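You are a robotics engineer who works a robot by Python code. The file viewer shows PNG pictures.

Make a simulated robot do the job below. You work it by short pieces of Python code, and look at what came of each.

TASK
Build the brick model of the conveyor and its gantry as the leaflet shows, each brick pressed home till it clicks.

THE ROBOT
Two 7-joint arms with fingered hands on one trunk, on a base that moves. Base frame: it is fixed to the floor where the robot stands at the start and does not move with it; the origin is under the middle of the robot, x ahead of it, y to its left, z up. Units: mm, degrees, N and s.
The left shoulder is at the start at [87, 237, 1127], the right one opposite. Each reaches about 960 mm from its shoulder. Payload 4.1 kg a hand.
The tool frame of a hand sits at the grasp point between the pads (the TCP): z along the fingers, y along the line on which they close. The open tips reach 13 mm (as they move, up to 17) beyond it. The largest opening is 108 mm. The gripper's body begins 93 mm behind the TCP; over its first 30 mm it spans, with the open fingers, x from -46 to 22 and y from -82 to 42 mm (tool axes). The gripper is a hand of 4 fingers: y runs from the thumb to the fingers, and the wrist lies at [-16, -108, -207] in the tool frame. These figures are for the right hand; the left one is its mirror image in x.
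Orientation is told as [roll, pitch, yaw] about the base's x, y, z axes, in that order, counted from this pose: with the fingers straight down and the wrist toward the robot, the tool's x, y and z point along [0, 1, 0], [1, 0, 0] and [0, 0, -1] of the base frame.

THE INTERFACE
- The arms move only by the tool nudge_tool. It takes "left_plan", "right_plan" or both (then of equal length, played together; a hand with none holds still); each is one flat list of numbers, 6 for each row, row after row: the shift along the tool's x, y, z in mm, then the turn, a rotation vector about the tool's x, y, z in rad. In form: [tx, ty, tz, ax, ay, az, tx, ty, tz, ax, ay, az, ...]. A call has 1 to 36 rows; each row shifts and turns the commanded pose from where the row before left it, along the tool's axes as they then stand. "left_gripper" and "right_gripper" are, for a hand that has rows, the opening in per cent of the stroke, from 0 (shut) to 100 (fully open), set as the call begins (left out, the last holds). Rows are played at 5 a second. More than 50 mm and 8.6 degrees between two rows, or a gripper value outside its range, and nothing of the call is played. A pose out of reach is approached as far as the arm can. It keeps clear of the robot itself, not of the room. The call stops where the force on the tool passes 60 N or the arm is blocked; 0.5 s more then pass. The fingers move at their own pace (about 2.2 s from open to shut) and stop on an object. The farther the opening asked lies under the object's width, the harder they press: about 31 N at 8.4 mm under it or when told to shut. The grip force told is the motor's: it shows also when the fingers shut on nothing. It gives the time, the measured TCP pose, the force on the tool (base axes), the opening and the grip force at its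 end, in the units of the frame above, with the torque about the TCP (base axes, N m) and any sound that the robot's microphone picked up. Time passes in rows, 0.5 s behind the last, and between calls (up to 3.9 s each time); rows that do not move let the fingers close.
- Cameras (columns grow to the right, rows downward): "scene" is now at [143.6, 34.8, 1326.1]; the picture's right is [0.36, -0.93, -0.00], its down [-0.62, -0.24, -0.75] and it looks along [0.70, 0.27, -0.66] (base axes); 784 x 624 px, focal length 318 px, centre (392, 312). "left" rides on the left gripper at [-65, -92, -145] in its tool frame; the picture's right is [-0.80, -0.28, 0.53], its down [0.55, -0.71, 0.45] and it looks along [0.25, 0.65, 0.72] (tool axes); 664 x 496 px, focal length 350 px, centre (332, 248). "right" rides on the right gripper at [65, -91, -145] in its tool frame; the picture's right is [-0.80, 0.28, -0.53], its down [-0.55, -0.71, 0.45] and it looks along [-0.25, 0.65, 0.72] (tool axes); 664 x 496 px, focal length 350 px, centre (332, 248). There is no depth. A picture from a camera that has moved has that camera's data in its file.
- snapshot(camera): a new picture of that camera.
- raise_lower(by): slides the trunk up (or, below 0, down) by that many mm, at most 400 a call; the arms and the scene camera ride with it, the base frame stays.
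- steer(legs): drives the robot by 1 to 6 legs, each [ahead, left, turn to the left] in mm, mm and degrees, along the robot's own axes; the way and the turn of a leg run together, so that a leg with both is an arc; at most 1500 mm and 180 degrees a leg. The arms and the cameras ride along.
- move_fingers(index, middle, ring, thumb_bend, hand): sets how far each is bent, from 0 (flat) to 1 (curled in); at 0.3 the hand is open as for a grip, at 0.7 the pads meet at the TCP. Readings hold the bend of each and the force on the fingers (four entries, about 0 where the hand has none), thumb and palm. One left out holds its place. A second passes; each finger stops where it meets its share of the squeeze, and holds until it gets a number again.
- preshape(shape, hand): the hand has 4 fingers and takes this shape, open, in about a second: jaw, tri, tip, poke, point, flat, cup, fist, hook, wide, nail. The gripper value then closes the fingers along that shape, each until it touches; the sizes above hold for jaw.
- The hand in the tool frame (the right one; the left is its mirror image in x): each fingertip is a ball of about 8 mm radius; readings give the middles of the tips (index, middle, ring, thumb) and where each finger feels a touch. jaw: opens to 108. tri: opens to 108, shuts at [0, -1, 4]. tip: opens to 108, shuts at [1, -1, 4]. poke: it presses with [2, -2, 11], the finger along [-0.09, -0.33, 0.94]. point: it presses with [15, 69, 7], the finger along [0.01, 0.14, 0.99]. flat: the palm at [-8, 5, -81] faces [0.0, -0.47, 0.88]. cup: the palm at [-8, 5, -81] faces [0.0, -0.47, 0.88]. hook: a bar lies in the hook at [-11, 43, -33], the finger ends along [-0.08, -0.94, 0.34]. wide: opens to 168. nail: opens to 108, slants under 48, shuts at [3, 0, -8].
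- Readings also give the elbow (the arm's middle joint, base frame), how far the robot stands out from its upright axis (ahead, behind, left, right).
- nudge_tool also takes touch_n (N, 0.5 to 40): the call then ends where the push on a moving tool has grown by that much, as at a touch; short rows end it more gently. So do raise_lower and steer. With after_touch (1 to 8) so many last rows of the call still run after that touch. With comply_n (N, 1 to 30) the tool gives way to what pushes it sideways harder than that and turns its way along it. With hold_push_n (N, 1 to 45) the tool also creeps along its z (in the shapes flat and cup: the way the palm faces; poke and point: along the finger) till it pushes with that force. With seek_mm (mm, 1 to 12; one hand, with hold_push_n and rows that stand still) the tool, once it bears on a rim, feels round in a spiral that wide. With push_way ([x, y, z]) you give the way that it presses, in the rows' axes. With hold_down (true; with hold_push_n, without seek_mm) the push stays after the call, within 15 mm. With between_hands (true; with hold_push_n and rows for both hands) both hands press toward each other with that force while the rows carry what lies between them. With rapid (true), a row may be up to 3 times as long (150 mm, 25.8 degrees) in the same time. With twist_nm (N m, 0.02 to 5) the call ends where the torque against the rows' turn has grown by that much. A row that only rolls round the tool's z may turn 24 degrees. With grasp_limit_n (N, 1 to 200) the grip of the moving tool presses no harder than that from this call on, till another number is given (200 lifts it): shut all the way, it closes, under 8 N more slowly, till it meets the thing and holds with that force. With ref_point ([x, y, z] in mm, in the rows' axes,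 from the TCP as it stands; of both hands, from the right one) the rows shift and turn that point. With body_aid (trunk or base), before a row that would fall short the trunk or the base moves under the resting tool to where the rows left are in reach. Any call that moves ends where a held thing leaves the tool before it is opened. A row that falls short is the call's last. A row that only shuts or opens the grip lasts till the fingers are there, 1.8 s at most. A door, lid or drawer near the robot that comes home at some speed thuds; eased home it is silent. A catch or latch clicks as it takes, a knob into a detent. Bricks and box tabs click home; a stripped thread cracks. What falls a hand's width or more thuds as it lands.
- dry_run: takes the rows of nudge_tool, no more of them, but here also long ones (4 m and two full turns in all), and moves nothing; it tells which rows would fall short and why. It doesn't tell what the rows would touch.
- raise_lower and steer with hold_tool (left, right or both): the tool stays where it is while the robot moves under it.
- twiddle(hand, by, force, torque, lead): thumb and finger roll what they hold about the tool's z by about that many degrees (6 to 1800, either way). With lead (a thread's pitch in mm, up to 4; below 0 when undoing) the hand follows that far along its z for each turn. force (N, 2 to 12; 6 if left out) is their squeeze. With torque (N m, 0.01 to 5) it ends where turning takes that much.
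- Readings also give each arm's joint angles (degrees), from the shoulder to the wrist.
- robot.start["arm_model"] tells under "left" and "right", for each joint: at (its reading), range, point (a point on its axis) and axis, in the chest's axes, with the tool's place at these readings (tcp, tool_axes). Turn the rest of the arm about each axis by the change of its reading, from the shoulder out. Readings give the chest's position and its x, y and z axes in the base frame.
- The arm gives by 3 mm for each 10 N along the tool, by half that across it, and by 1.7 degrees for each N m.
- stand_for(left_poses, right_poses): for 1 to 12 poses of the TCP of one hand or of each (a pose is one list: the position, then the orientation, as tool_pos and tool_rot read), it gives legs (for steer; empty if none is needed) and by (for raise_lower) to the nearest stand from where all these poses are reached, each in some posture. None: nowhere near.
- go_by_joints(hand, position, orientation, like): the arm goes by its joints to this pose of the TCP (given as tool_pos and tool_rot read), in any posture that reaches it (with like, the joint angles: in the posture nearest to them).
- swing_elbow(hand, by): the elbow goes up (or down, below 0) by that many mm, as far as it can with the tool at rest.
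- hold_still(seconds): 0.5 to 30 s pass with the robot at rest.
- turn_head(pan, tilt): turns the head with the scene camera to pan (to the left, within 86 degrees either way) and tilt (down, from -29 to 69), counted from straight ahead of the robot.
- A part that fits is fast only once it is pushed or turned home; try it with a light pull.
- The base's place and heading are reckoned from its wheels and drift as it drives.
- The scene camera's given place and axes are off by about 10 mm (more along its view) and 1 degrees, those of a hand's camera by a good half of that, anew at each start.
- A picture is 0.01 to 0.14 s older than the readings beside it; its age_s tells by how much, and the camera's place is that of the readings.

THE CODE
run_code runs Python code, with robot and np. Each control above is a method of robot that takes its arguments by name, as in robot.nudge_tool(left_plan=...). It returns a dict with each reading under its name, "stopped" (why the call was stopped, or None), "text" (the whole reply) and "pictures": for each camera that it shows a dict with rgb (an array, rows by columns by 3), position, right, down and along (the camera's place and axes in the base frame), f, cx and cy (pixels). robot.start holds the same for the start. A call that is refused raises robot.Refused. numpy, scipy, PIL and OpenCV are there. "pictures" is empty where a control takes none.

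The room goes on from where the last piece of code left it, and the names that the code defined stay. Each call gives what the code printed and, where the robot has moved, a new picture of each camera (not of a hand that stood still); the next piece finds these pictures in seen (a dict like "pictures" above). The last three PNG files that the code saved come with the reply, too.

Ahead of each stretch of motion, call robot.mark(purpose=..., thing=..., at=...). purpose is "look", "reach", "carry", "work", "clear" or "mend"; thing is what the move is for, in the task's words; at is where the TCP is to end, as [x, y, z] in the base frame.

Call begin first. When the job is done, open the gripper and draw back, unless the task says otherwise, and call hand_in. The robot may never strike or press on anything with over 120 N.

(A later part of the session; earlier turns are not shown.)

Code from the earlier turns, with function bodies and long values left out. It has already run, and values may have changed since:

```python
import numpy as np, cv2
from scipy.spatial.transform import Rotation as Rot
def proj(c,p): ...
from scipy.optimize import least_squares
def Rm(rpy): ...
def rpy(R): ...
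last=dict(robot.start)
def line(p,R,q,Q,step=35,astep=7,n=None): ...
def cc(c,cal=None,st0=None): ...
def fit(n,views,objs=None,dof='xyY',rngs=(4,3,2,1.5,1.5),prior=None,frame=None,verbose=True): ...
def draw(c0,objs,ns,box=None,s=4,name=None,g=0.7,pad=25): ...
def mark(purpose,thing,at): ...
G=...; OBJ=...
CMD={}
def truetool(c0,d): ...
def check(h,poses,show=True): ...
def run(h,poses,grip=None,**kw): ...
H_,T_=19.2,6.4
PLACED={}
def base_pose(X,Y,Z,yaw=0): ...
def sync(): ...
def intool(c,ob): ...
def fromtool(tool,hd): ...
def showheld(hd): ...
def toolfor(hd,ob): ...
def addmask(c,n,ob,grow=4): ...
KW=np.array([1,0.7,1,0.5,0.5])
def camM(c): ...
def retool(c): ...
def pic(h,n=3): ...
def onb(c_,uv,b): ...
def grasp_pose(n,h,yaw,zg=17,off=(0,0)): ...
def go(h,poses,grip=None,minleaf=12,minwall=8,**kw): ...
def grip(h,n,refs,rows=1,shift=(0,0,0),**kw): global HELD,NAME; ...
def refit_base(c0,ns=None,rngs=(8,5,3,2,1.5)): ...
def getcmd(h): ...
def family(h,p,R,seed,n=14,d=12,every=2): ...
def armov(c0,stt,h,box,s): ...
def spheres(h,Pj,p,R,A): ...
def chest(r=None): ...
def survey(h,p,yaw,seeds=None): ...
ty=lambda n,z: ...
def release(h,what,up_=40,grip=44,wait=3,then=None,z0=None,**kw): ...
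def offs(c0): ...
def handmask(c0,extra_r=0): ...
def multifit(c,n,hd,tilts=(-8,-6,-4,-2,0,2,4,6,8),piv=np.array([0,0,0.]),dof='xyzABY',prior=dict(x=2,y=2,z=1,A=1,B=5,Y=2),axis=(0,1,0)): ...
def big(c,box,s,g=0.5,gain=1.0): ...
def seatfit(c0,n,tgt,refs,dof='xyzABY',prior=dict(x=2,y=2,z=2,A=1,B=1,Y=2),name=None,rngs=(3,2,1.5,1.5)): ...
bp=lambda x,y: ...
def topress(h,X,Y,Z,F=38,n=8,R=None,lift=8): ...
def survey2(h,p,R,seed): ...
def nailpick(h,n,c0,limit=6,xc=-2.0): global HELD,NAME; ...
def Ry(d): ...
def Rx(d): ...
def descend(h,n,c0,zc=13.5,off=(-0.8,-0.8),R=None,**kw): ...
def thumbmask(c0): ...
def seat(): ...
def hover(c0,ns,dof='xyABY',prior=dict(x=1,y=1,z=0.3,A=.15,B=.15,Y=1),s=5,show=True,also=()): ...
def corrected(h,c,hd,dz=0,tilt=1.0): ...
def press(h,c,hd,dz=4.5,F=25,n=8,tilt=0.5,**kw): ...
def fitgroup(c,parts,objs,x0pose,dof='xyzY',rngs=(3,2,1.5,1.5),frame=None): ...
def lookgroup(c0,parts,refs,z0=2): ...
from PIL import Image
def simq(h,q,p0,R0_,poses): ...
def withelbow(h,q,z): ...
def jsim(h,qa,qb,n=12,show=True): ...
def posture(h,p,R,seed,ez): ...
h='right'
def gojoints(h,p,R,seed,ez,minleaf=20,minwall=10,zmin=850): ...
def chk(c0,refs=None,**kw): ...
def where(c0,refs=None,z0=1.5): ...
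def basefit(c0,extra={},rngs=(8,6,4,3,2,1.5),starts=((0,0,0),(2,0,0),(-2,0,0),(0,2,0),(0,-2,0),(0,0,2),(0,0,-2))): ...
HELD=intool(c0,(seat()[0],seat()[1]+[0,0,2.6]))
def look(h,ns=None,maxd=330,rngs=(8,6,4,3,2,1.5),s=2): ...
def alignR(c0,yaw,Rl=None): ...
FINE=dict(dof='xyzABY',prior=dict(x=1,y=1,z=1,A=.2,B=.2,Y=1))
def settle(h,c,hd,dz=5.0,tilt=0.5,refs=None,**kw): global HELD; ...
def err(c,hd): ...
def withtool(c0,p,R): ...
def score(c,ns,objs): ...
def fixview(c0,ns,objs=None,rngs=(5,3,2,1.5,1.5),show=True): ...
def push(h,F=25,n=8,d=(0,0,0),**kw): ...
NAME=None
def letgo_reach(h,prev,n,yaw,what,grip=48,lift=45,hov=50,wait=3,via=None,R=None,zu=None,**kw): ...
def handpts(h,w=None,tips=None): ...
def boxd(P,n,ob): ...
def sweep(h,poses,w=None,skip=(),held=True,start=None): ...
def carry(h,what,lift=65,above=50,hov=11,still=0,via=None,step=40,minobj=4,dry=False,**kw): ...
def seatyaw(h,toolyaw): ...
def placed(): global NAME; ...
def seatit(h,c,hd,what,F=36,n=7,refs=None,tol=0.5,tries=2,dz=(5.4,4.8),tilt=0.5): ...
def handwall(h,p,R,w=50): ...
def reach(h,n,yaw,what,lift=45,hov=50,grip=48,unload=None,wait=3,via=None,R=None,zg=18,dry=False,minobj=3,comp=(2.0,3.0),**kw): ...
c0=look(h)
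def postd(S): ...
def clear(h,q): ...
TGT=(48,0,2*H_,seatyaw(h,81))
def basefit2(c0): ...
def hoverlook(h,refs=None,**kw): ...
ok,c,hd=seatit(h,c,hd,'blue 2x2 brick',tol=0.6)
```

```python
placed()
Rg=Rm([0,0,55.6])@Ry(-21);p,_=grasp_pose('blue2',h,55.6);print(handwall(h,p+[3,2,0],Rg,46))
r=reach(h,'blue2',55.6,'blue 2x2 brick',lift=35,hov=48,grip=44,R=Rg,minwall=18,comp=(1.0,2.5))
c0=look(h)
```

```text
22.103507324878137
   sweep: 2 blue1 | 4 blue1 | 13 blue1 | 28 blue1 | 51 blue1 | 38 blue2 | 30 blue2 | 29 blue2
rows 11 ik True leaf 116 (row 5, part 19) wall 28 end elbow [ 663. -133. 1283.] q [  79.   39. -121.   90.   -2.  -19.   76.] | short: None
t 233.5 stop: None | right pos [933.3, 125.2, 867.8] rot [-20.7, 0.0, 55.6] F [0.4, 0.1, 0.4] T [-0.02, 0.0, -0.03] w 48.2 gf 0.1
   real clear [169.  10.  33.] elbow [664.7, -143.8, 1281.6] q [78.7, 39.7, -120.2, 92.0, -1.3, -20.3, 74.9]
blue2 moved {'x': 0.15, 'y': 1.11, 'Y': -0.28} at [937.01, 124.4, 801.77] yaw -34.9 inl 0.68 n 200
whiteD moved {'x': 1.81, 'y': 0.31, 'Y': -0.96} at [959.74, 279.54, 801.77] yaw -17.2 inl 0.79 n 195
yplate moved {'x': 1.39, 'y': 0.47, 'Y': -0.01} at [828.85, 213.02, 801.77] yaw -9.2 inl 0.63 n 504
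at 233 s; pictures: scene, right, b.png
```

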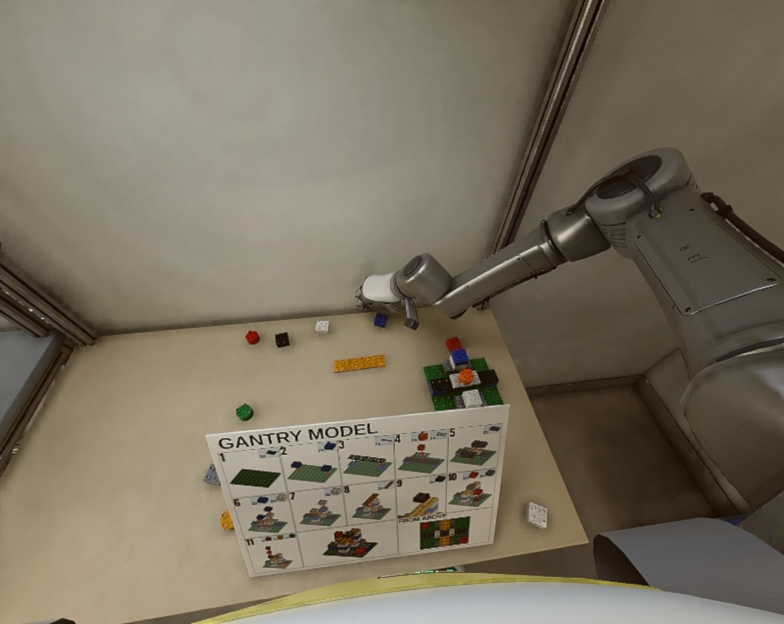

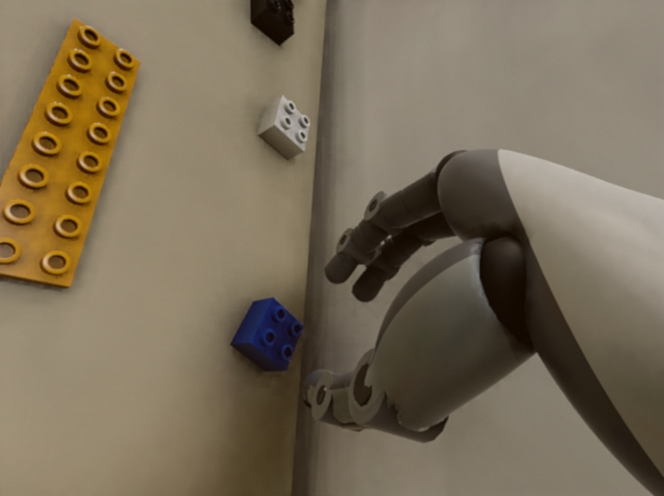

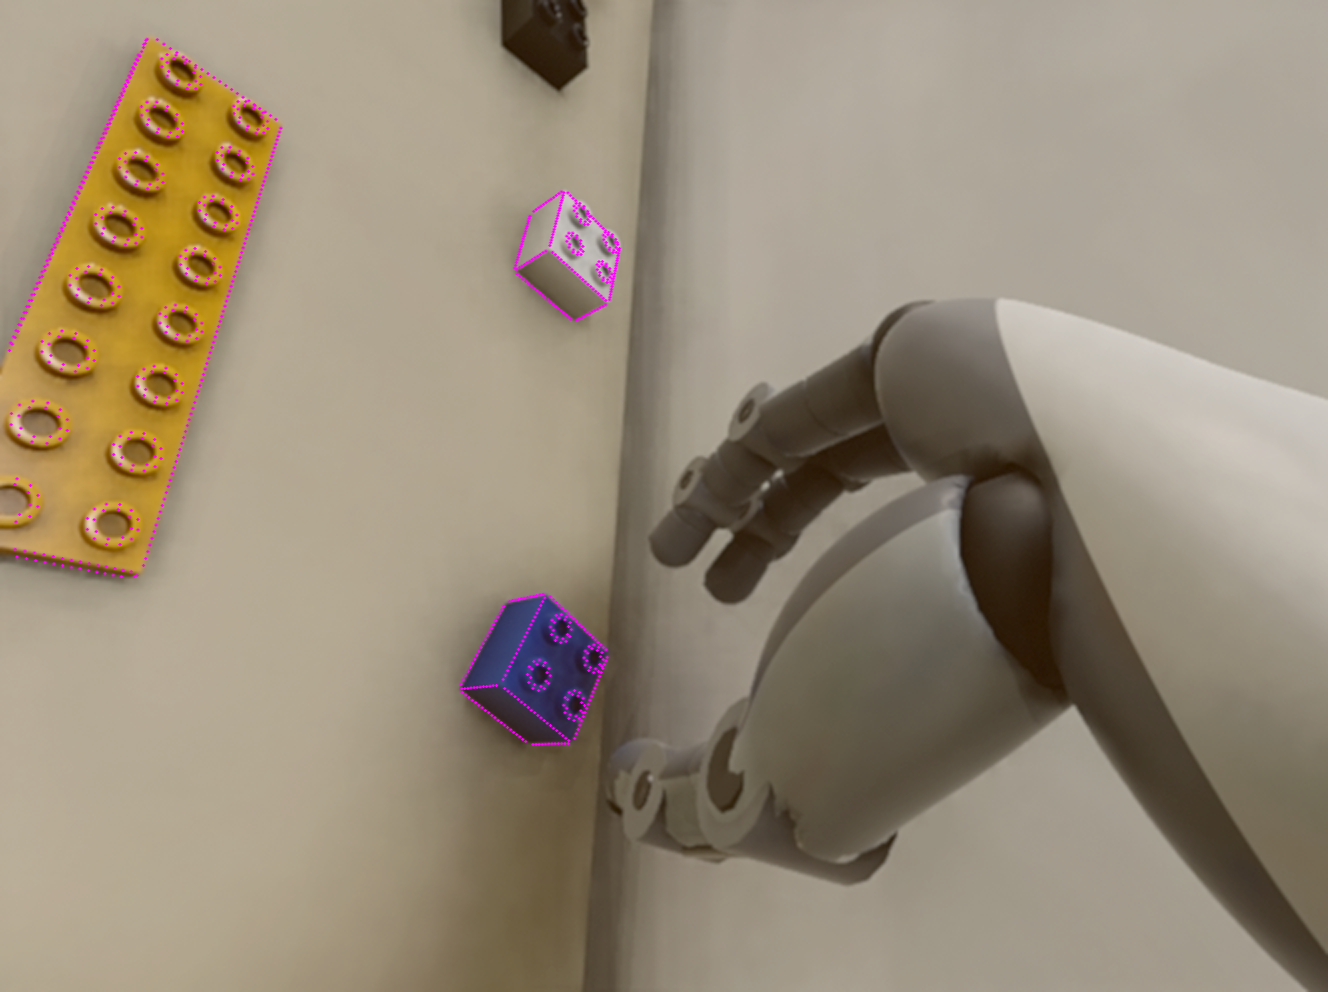

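```python
r=descend(h,'blue2',c0,zc=13.8,off=(-0.5,-0.8),R=alignR(c0,0,Rm([0,0,55.1])@Ry(-21)),minwall=15)
c=grip(h,'blue2',None,rows=3)
print(last['right_finger forces'])
TGT=(-48,0,2*H_,seatyaw(h,81));print(TGT)
VIA=[(np.array([770,45,905.]),Rm([0,0,80])@Ry(-21))]
carry(h,'blue 2x2 brick',lift=50,above=36,hov=11,dry=True,via=VIA)
```

```text
rows 5 ik True leaf 160 (row 4, part 3) wall 25 end elbow [ 660. -128. 1233.] q [  72.   36. -117.   83.   -4.  -18.   74.] | short: None
t 234.9 stop: None | right pos [940.0, 126.8, 818.9] rot [-20.9, -0.2, 55.2] F [-1.0, 0.1, -0.6] T [-0.01, 0.01, 0.01] w 48.2 gf 0.2
   real clear [160.   9.  28.] elbow [656.9, -131.3, 1234.5] q [71.8, 36.4, -116.9, 84.3, -3.5, -18.9, 73.2]
t 236.8 stop: None | right pos [940.3, 127.0, 819.4] rot [-20.9, -0.2, 55.2] F [-0.6, 0.4, 1.8] T [0.01, -0.04, 0.01] w 24.1 gf 31.3
   extra: {'left_mean force': [-0.23, 0.19, 0.06], 'right_mean force': [0.11, 0.13, 0.22], 'right_touch': [[10.3, 16.2, 4.7], [-8.9, 16.4, 4.8], None, [-1.7, -16.3, 3.2]]}
blue2 moved {'x': 1.74, 'y': 1.82, 'Y': -0.16} at [938.75, 126.22, 801.77] yaw -35.0 inl 0.67 n 95
held at [6.34, 0.02, 15.9] turn z,y,x [-179.71, 20.85, 0.1]
[14.8, 13.2, 0.0, 0.0, 28.7, 0.1]
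(-48, 0, 38.4, 0)
target [652.    0.8 863.6] [-20.9  -0.1  82.4]
   sweep: 85 yplate | 86 yplate | 76 yplate | 69 yplate | 63 blue1 | 40 blue1 | 27 blue1 | 16 blue1 | 18 blue1 | 17 orange | 7 whiteB
rows 11 ik True leaf 75 (row 9, part 16) wall 25 end elbow [ 431. -307. 1289.] q [  53.   79. -110.  120.  -35.   -3.   54.] | short: None
at 237 s; pictures: scene, right, b.png
```

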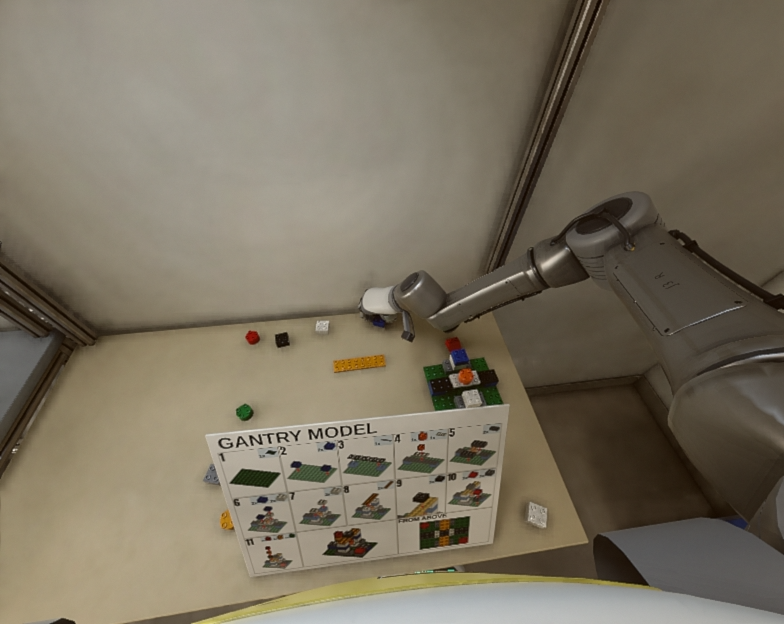

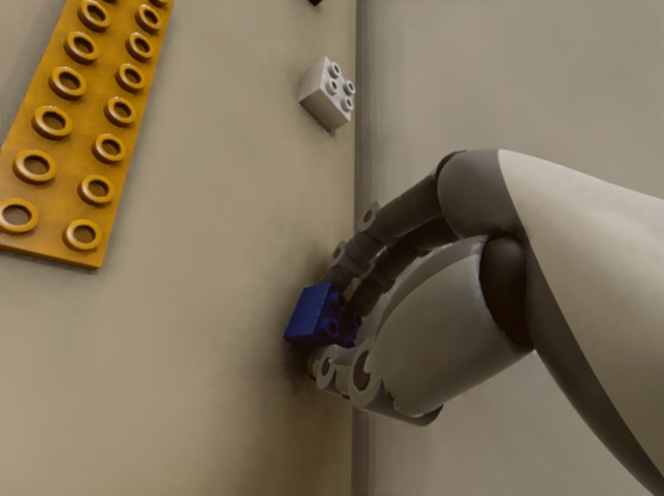

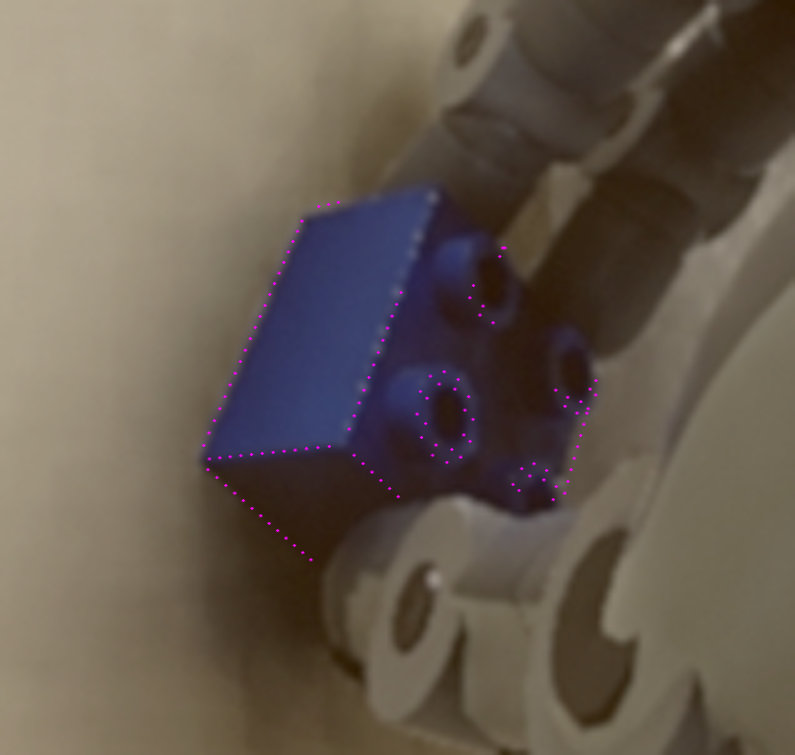

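```python
r=carry(h,'blue 2x2 brick',lift=50,above=36,hov=11,via=VIA,minwall=15)
c,hd=hoverlook(h,prior=dict(x=1,y=1,z=1,A=.4,B=.4,Y=1))
```

```text
target [652.    0.8 863.6] [-20.9  -0.1  82.4]
   sweep: 85 yplate | 86 yplate | 76 yplate | 69 yplate | 63 blue1 | 40 blue1 | 27 blue1 | 16 blue1 | 18 blue1 | 17 orange | 7 whiteB
rows 11 ik True leaf 75 (row 9, part 16) wall 25 end elbow [ 431. -307. 1289.] q [  53.   79. -110.  120.  -35.   -3.   54.] | short: None
t 239.6 stop: None | right pos [652.5, 2.5, 873.1] rot [-20.9, 0.1, 82.6] F [0.0, 0.3, 0.1] T [-0.01, 0.0, 0.01] w 23.4 gf 30.9
   extra: {'right_touch': [[9.0, 16.8, 4.5], [-8.6, 17.0, 9.7], None, [-0.2, -14.7, 3.7]]}
   real clear [ 77.  16. 260.] elbow [432.4, -309.6, 1291.4] q [54.2, 78.7, -111.3, 121.1, -33.7, -3.9, 52.8]
basefit inl 0.70 [-1.61, 0.87, 0.35]
base moved [0.36, -0.31, 0.0] turn 0.04 now [698.   -5.2 801.8] -7.55
view [np.float64(0.53), np.float64(0.53), np.float64(0.53), np.float64(0.53), np.float64(0.53)] [651.96, 2.64, 874.21] [-20.85, 0.17, 82.52] - meas [-0.54, 0.14, 1.11] - cmd [-0.06, 1.86, -0.37]
blue2 moved {'x': 0.99, 'y': 0.32, 'z': -0.24, 'A': 0.03, 'B': 2.06, 'Y': 0.6} at [650.39, 3.17, 856.97] yaw -8.4 inl 0.37 n 106
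held at [7.65, 0.38, 15.53] turn z,y,x [-179.06, 22.91, -0.11]
piece - seat (model axes): [-0.35, 2.06, 10.5] turn [-0.08, 2.06, -0.82]
   z free: [-0.87, 1.57, 10.97]
at 240 s; pictures: scene, right, a.png
```

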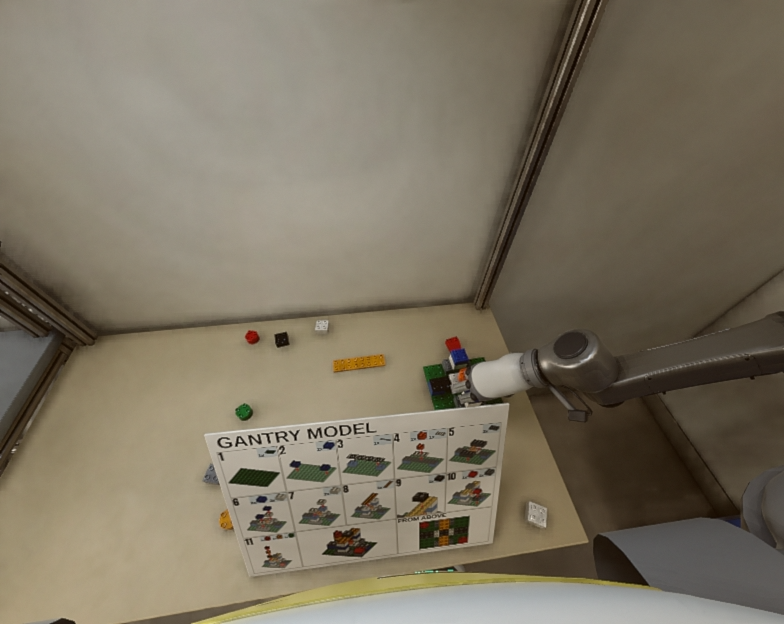

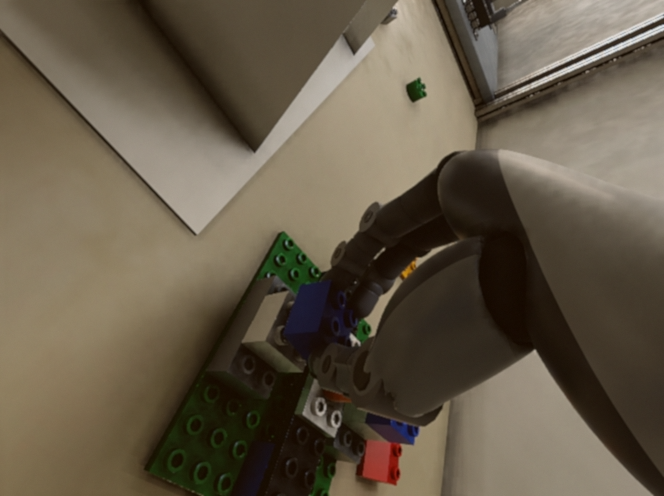

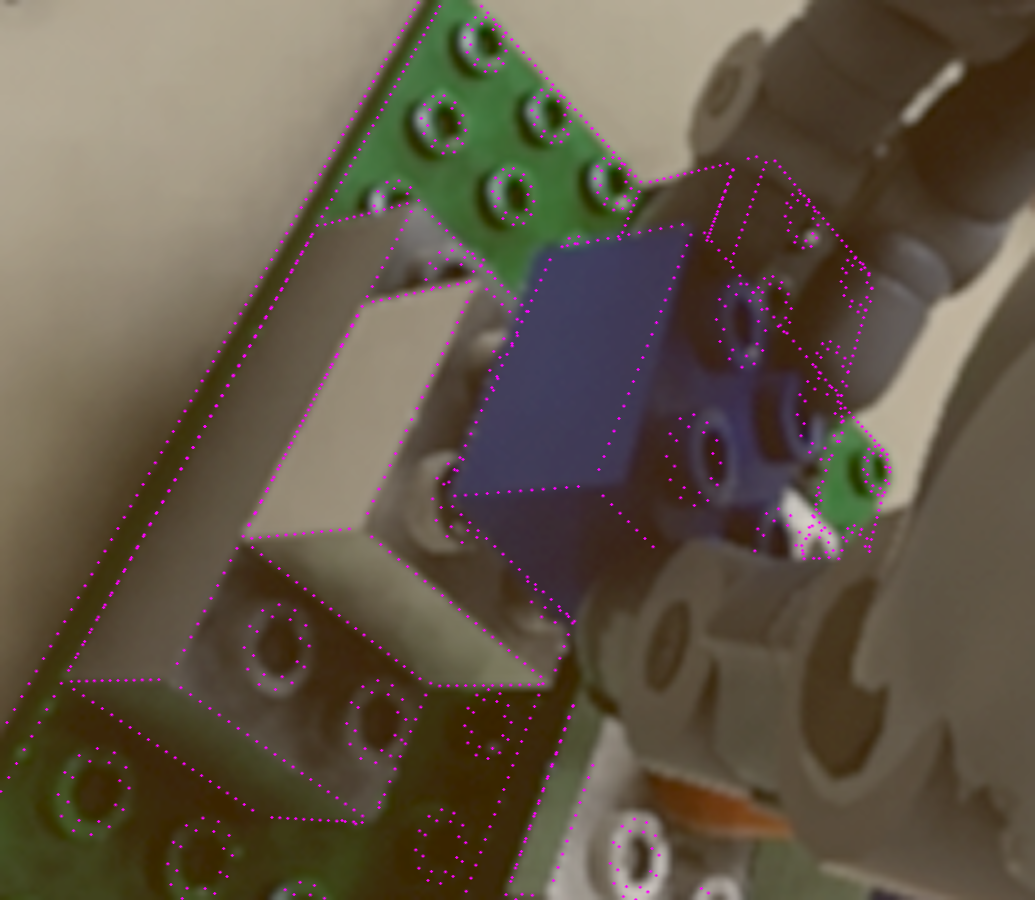

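```python
c0=pic(h,10);print(last['right_fingertips'],last['right_touch'],last['right_finger forces'])
def refit_held(c0,c,hd0,starts,prior=dict(x=3,y=2,z=2,A=3,B=6,Y=3)):
    ch=dict(c);ch['mask']=thumbmask(c0);res=[]
    for sA,sB,sY,sz in starts:
        o=dict(OBJ);Q=Rot.from_rotvec(np.radians([sA,sB,sY])).as_matrix();cen=hd0[1]+hd0[0][:,2]*12
        hd=(Q@hd0[0],cen+Q@(hd0[1]-cen)+[0,0,sz]);o[NAME]=fromtool(c['tool'],hd)
        fit(NAME,[ch],objs=o,dof='xyzABY',prior=prior,frame=c['tool'][1],rngs=(4,3,2,1.5,1.5),verbose=False)
        res.append((score(ch,[NAME],o),intool(c,o[NAME])))
    res.sort(key=lambda x:-x[0])
    for q,hd in res[:5]:print('%.2f'%q,end=' ');showheld(hd)
    o=dict(OBJ);o[NAME]=fromtool(c['tool'],res[0][1]);uv=proj(cc(c),o[NAME][1])
    draw(ch,o,[NAME],box=(int(uv[0]-50),int(uv[1]-70),int(uv[0]+70),int(uv[1]+50)),s=8,name='a.png',g=0.45)
    return res[0][1]
hd2=refit_held(c0,c,HELD,[(a,b,y,z) for a in(-3,3) for b in (4,8,12,16) for y in (0,) for z in (0,2)])
print(err(c,hd2))
```

```text
[[9.5, 20.8, 3.7], [-9.7, 19.2, 4.6], [-28.0, -5.0, -71.5], [-1.5, -20.1, 2.3]] [[9.0, 16.8, 4.5], [-8.6, 17.0, 9.7], None, [-0.2, -14.7, 3.7]] [15.7, 15.5, 0.0, 0.0, 27.4, 0.0]
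0.50 held at [9.54, -1.35, 15.61] turn z,y,x [177.69, 29.52, 7.77]
0.50 held at [9.58, -1.48, 15.38] turn z,y,x [177.73, 29.4, 7.8]
0.49 held at [9.55, -1.37, 15.58] turn z,y,x [177.69, 29.51, 7.76]
0.49 held at [9.56, -1.43, 15.48] turn z,y,x [177.74, 29.43, 7.75]
0.49 held at [9.56, -1.41, 15.49] turn z,y,x [177.74, 29.43, 7.73]
(array([-2.1,  0.3,  9.8]), np.float64(-0.9388657094736692))
at 240 s; pictures: a.png
```

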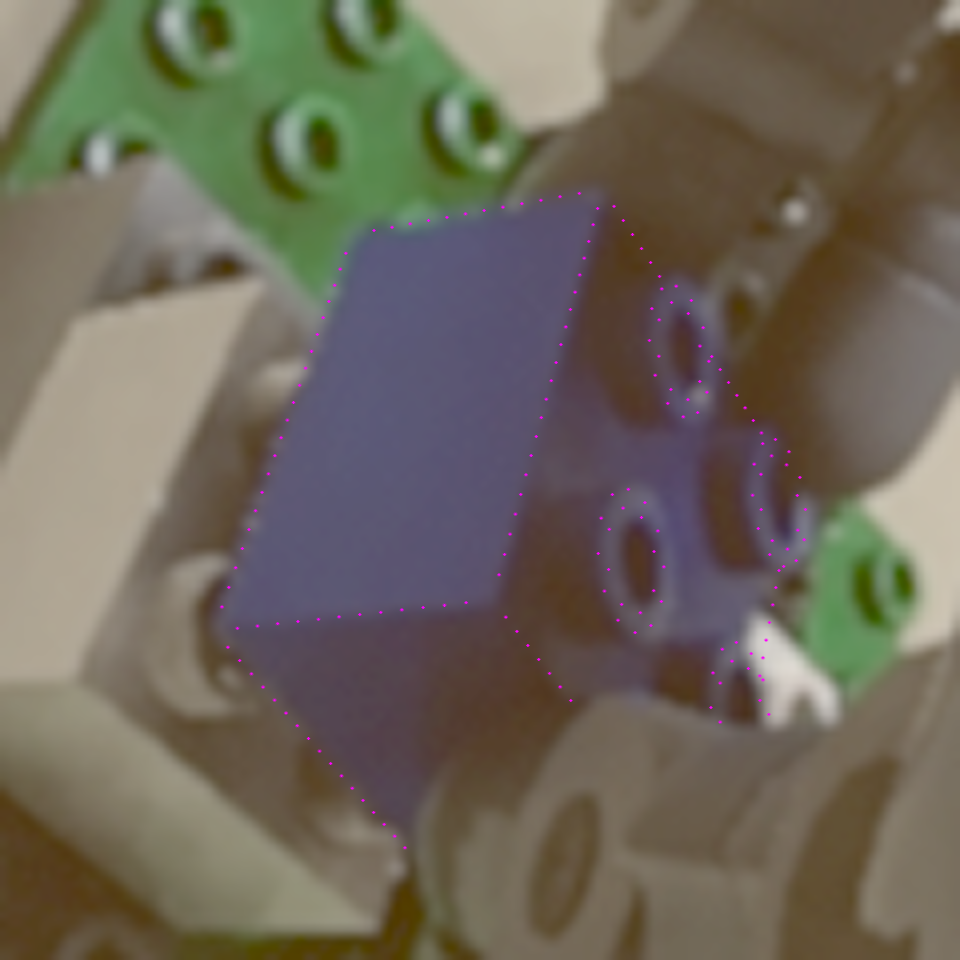

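```python
HELD=hd2;p,R=corrected(h,c,hd2,7.0,tilt=1.0);print(p,rpy(R))
mark('work','blue 2x2 brick',toolfor(hd2,seat())[0])
poses=line(*CMD[h],p,R,n=2);sweep(h,poses)
r=go(h,poses)
c0=pic(h,10);o=dict(OBJ);o[NAME]=fromtool(c0['tool'],HELD);c=fixview(c0,['base']+list(PLACED),objs=o)
hd2=refit_held(c0,c,HELD,[(0,0,0,0),(3,3,0,0),(-3,-3,0,0),(6,6,0,0),(0,0,0,2)]);print(err(c,hd2),last['right_touch'],last['right_fingertips'])
print(np.degrees(Rot.from_matrix(fromtool(c['tool'],hd2)[0]@seat()[0].T).as_rotvec()))
```

```text
[651.   -1.6 872.2] [-29.7  -7.   83.9]
   sweep: 2 whiteB | 2 whiteB
rows 2 ik True leaf 80 (row 1, part 18) wall 265 end elbow [ 332. -309. 1218.] q [ 18.  78. -72. 118. -38.   6.  42.] | short: None
t 241.3 stop: None | right pos [651.6, -0.1, 872.9] rot [-29.8, -7.0, 84.0] F [-0.2, -0.3, -0.6] T [-0.03, 0.01, 0.02] w 22.6 gf 31.1
   extra: {'right_touch': [[11.3, 15.5, 4.4], [-7.7, 16.2, 10.8], None, [-0.4, -15.3, 2.8]]}
   real clear [ 76.  18. 274.] elbow [331.7, -310.3, 1218.4] q [18.5, 78.3, -72.8, 118.1, -37.2, 5.0, 41.0]
view [np.float64(0.51), np.float64(0.5), np.float64(0.5), np.float64(0.5), np.float64(0.51)] [651.54, 0.92, 872.13] [-29.77, -6.77, 83.95] - meas [-0.06, 1.02, -0.77] - cmd [0.56, 2.56, -0.04]
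0.51 held at [9.92, -1.62, 15.34] turn z,y,x [176.61, 30.13, 8.44]
0.51 held at [9.89, -1.46, 15.57] turn z,y,x [176.64, 30.27, 8.2]
0.51 held at [9.88, -1.51, 15.55] turn z,y,x [176.57, 30.2, 8.43]
0.50 held at [9.99, -1.66, 15.34] turn z,y,x [176.55, 30.4, 8.59]
0.41 held at [10.37, -2.02, 15.29] turn z,y,x [175.33, 31.47, 10.47]
(array([0.1, 0.5, 7.3]), np.float64(0.7092479948612052)) [[11.3, 15.5, 4.4], [-7.7, 16.2, 10.8], None, [-0.4, -15.3, 2.8]] [[10.4, 21.3, 4.2], [-8.8, 19.2, 3.6], [-28.0, -5.0, -71.5], [-1.5, -20.1, 2.3]]
[-0.4  0.7  0.7]
at 241 s; pictures: scene, right, a.png
```

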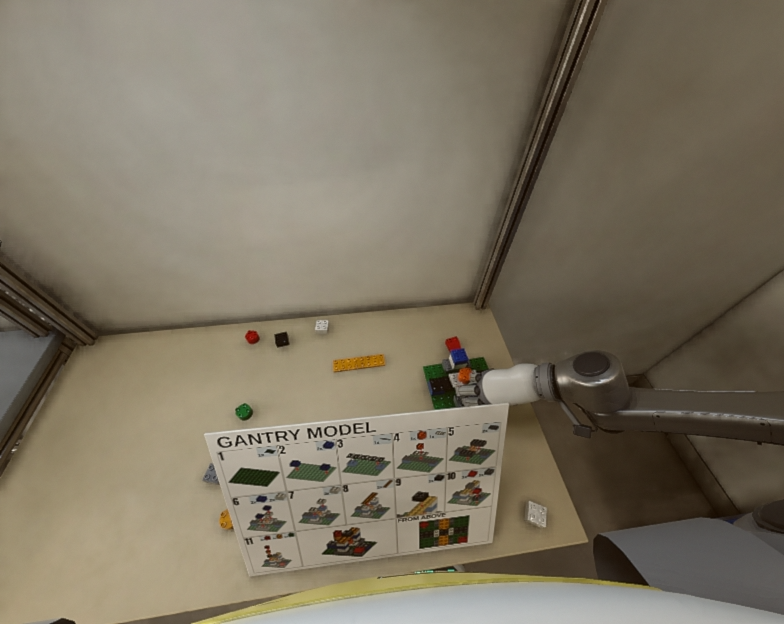

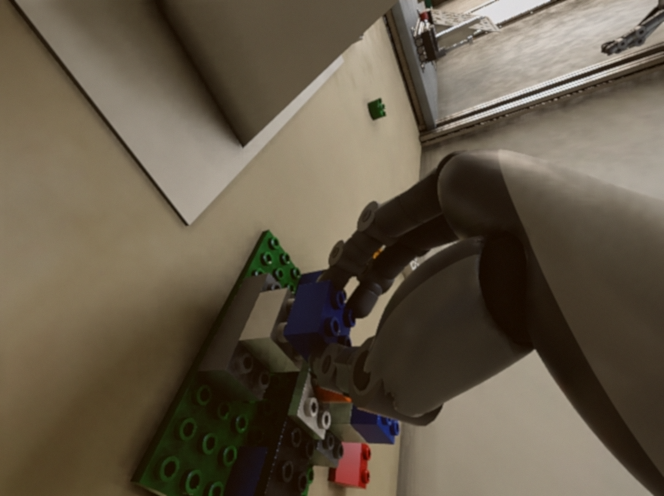

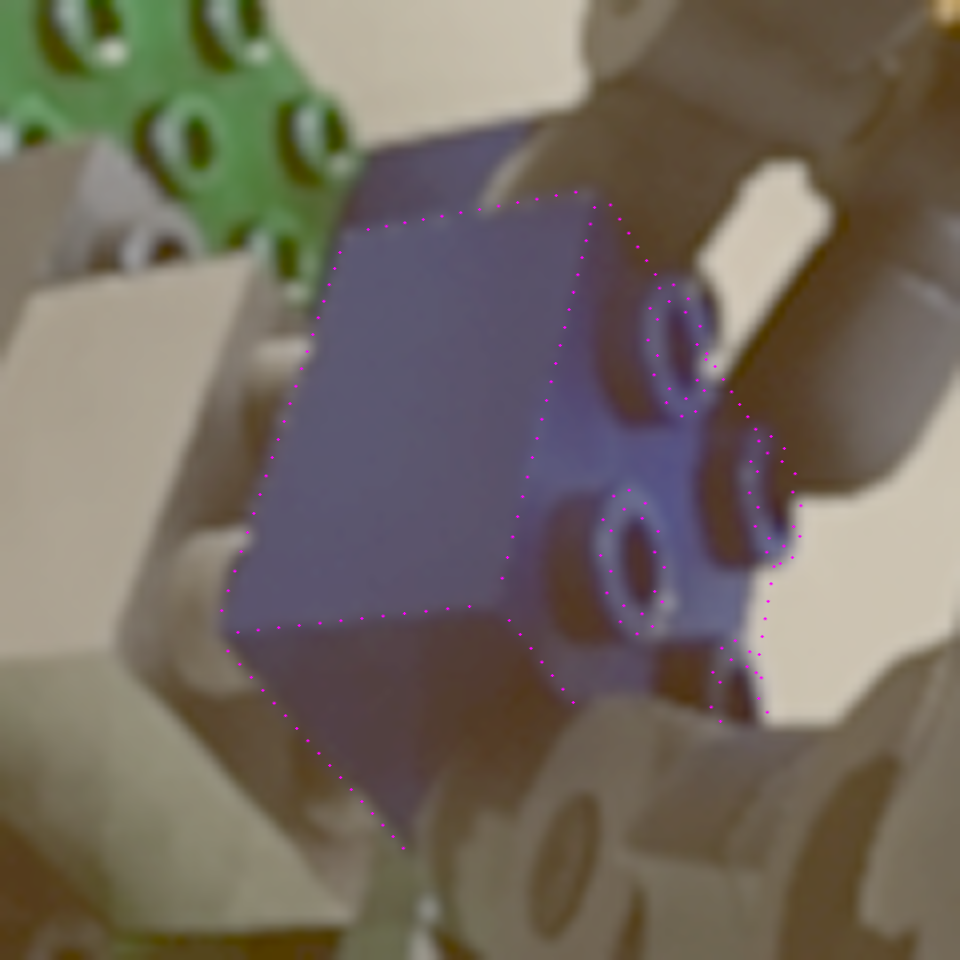

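```python
Image.fromarray(big(c0,(235,255,375,385),7,g=0.5,gain=1.5)).save('b.png')
```

```text
at 241 s; pictures: b.png
```

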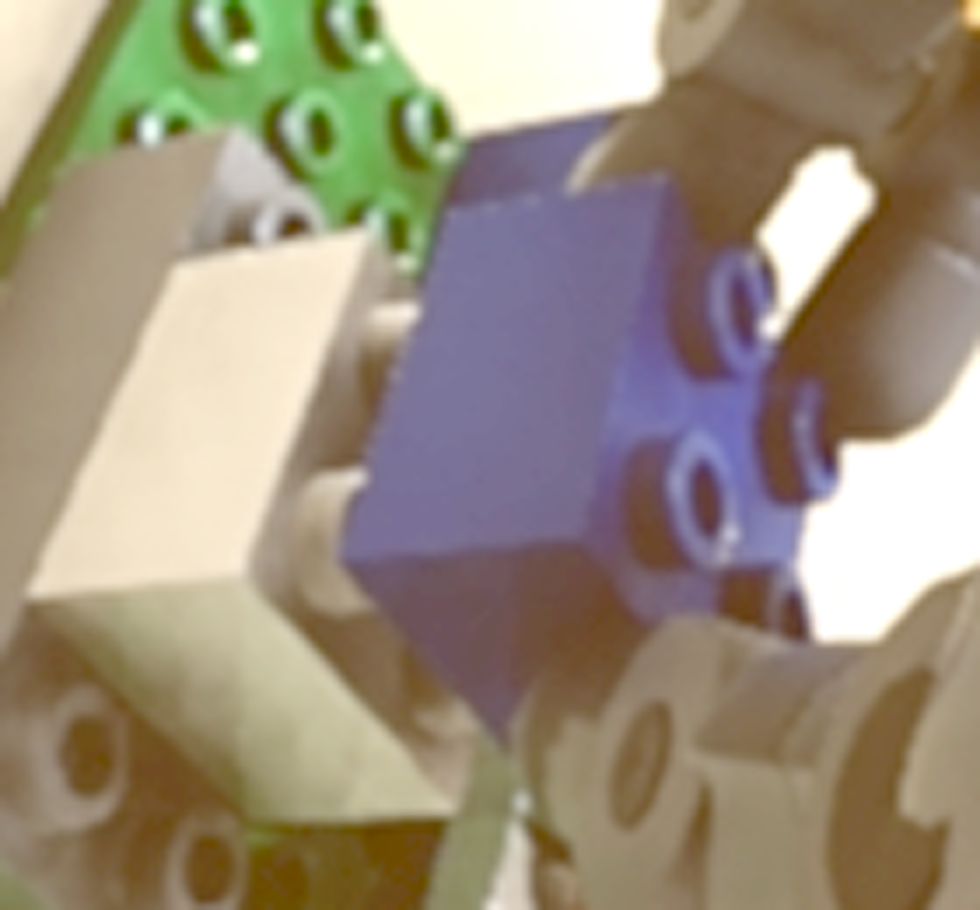

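```python
print(KW)
KW0=KW.copy();st=[(0,0,0,0),(0,3,0,0),(0,6,0,0),(3,3,0,0),(-3,3,0,0)]
def rep(hd):
    print('    err',err(c,hd)[0].round(2),np.degrees(Rot.from_matrix(fromtool(c['tool'],hd)[0]@seat()[0].T).as_rotvec()).round(1))
G['hs']=4.4;hdb=refit_held(c0,c,hd2,st);rep(hdb);Image.open('a.png').save('b.png')
G['hs']=3.5;KW[3:]=0;hda=refit_held(c0,c,hd2,st);rep(hda);KW[:]=KW0
cc_=cc(c);a=15.75
pts={'blue':([[-a,-a,0],[-a,a,0],[-a,a,H_],[-a,-a,H_],[a,-a,0]],[(345,555),(447,210),(668,178),(585,543),(505,750)])}
Rb=OBJ['base'][0];tt=seat()[1]
for P,U in pts.values():
    P=np.array(P);U=np.array(U)/7+[235,255]
    s=least_squares(lambda x:(proj(cc_,P@(Rb@Rot.from_rotvec(np.radians(x[3:])).as_matrix()).T+tt+Rb@x[:3])-U).ravel(),[0,0,7,0,0,0]);print(s.x.round(2),s.fun.round(2))
print((proj(cc_,np.array([[-a,-a,0],[-a,a,0],[a,-a,0],[-a,-a,-H_],[-a,a,-H_]])@Rb.T+tt)-[235,255])*7)
```

```text
[1.  0.7 1.  0.5 0.5]
0.48 held at [9.74, -0.67, 17.15] turn z,y,x [176.31, 31.07, 8.25]
0.48 held at [9.76, -0.7, 17.1] turn z,y,x [176.31, 31.09, 8.26]
0.48 held at [9.66, -0.54, 17.3] turn z,y,x [176.45, 30.87, 7.96]
0.47 held at [9.69, -0.49, 17.32] turn z,y,x [176.37, 31.03, 7.9]
0.45 held at [10.34, -1.35, 15.76] turn z,y,x [176.45, 32.02, 8.13]
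    err [1.1 1.6 6. ] [-0.1  1.6  1.1]
0.31 held at [9.76, -0.73, 17.0] turn z,y,x [176.13, 30.99, 8.47]
0.31 held at [9.76, -0.74, 16.99] turn z,y,x [176.13, 30.99, 8.5]
0.31 held at [9.75, -0.73, 17.01] turn z,y,x [176.14, 30.97, 8.47]
0.31 held at [9.72, -0.64, 17.1] turn z,y,x [176.15, 30.99, 8.31]
0.31 held at [9.73, -0.72, 17.02] turn z,y,x [176.16, 30.91, 8.46]
    err [1.  1.6 6.1] [-0.3  1.5  1.2]
[ 6.   8.  -0.1  0.1  7.1  4.5] [-0.1 -0.6 -0.3 -0.9 -0.4  1.   0.3  0.2  0.5  0.3]
[[239.4 574.2]
 [370.3 229.5]
 [458.9 811.3]
 [ 25.6 597.8]
 [175.3 264.7]]
at 241 s; pictures: b.png, a.png
```

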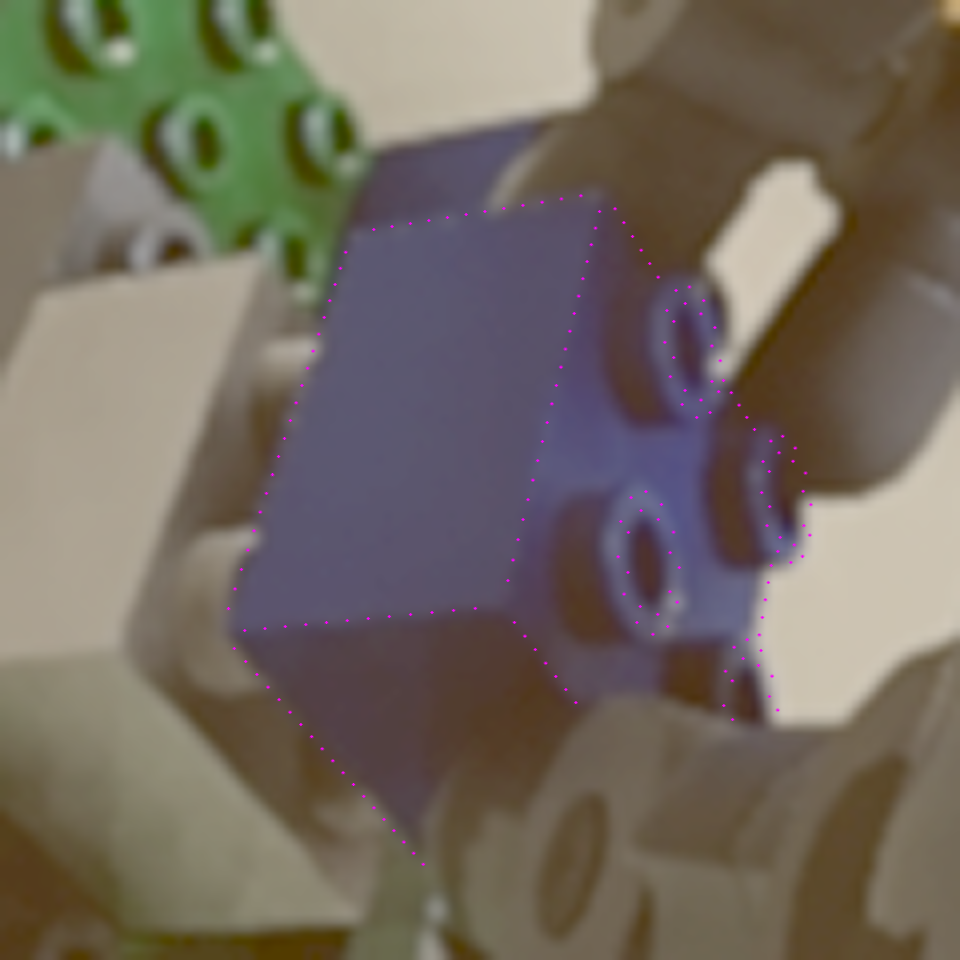

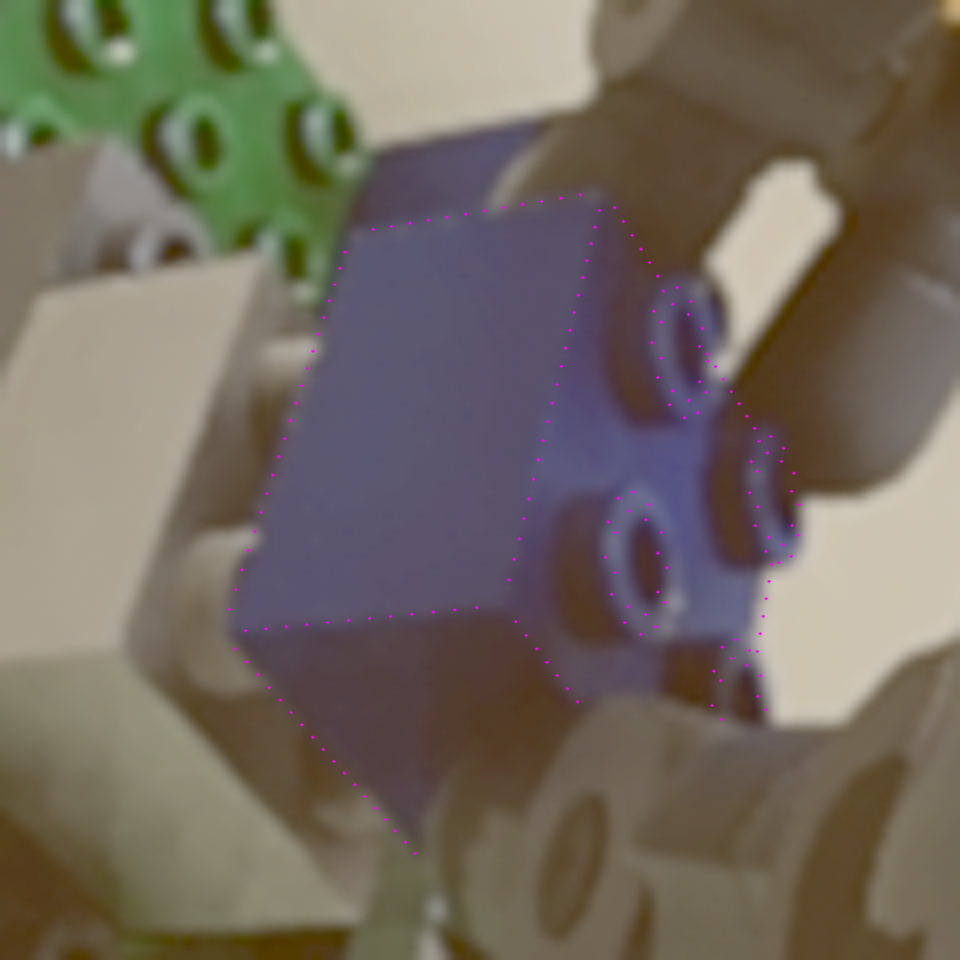

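```python
T=np.array([[10.2,16.15,4.45],[-8.1,16.6,10.3],[-0.3,-15.0,3.2]]);TP=np.array([[10,21.05,3.95],[-9.2,19.2,4.1],[-1.5,-20.1,2.3]])
for hd_ in (hd2,hda):
    L=(T-hd_[1])@hd_[0];L2=(TP-hd_[1])@hd_[0];print(L.round(1).tolist(),L2.round(1).tolist(),'mid',((L[0]+L[2])/2).round(2),((L2[0]+L2[2])/2).round(2))
```

```text
[[-6.0, 16.4, 11.4], [12.7, 16.6, 15.7], [2.9, -15.2, 13.8]] [[-6.2, 21.2, 12.6], [10.5, 18.4, 21.9], [3.6, -20.4, 14.5]] mid [-1.6  0.6 12.6] [-1.3  0.4 13.6]
[[-7.0, 15.4, 12.5], [11.6, 15.4, 17.1], [1.6, -16.3, 15.1]] [[-7.2, 20.1, 13.7], [9.4, 17.2, 23.2], [2.2, -21.5, 15.8]] mid [-2.7 -0.5 13.8] [-2.5 -0.7 14.8]
at 241 s; pictures: none, as the robot has not moved
```

```python
HELD=(hda[0],0.75*hda[1]+0.25*hd2[1])
p,R=corrected(h,c,HELD,4.8,tilt=0.6);r=run(h,[(p,R)])
c0=pic(h,10);o=dict(OBJ);o[NAME]=fromtool(c0['tool'],HELD);c=fixview(c0,['base']+list(PLACED),objs=o)
KW[3:]=0;hd=refit_held(c0,c,HELD,[(0,0,0,0),(2,2,0,0),(-2,-2,0,0)],prior=dict(x=1,y=1,z=.3,A=2,B=2,Y=2));rep(hd);KW[:]=KW0
rep(HELD)
```

```text
t 242.0 stop: None | right pos [648.6, -2.8, 871.1] rot [-30.5, -7.4, 82.9] F [0.2, -1.2, -0.1] T [-0.01, 0.0, 0.03] w 22.7 gf 30.9
   extra: {'right_touch': [[11.2, 16.5, 3.8], [-7.5, 16.7, 11.6], None, [-0.1, -14.9, 2.7]]}
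view [np.float64(0.5), np.float64(0.5), np.float64(0.5), np.float64(0.5), np.float64(0.5)] [649.65, -1.05, 870.88] [-30.56, -7.32, 82.79] - meas [1.05, 1.75, -0.22] - cmd [-0.04, 1.83, 0.33]
0.33 held at [9.9, -0.93, 16.59] turn z,y,x [175.97, 31.1, 8.46]
0.33 held at [9.87, -0.83, 16.65] turn z,y,x [175.95, 31.06, 8.24]
0.33 held at [9.96, -0.99, 16.52] turn z,y,x [175.96, 31.25, 8.53]
    err [-0.6 -0.7  5.1] [0.2 0.8 0.1]
    err [-0.5 -0.7  5.2] [ 0.1  0.7 -0.1]
at 242 s; pictures: scene, a.png
```

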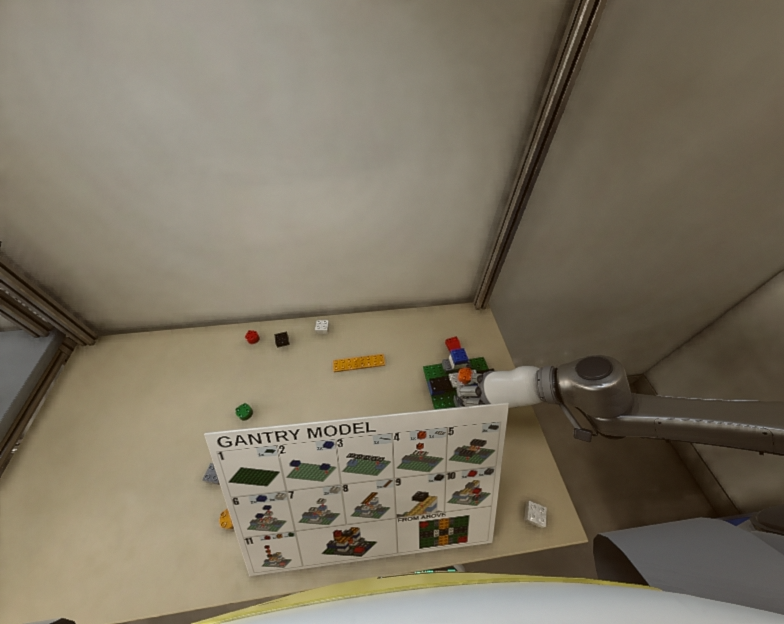

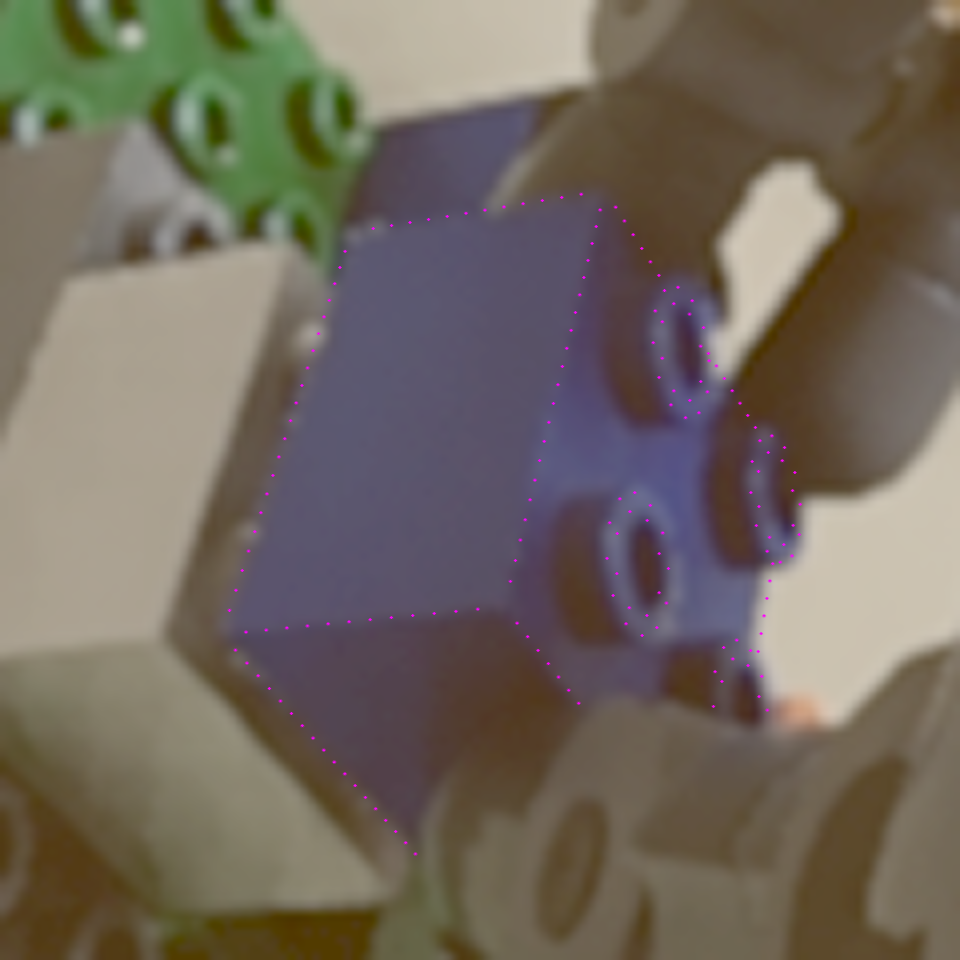

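```python
HELD=hd
r=push(h,33,7,d=(0.45,0.55,0));c0=pic(h,6);ch=where(c0)
```

```text
t 243.9 stop: None | right pos [648.1, -1.3, 864.1] rot [-31.3, -7.5, 83.3] F [-3.1, -4.4, 33.9] T [0.01, -0.19, 0.12] w 24.3 gf 31.0
   extra: {'left_mean force': [0.12, -0.08, -0.07], 'right_mean force': [-2.29, -2.9, 25.54], 'right_touch': [[9.2, 15.8, 4.4], [-9.1, 15.8, 9.5], None, [-1.2, -15.4, 3.6]], 'heard': 'click'}
HEARD click cmd moved [  1.2   1.1 -19.1]
view [np.float64(0.49), np.float64(0.49), np.float64(0.49)] [650.16, 0.61, 863.69] [-31.33, -7.37, 83.35] - meas [2.06, 1.91, -0.41] - cmd [-0.77, 2.42, 12.19]
   z [0.02] cost 0.024
   xyzY [-0.82, -0.75, 0.73, -0.8] cost 0.024
   zAB [-0.06, -0.24, 0.26] cost 0.023
at 244 s; pictures: scene, right, a.png
```

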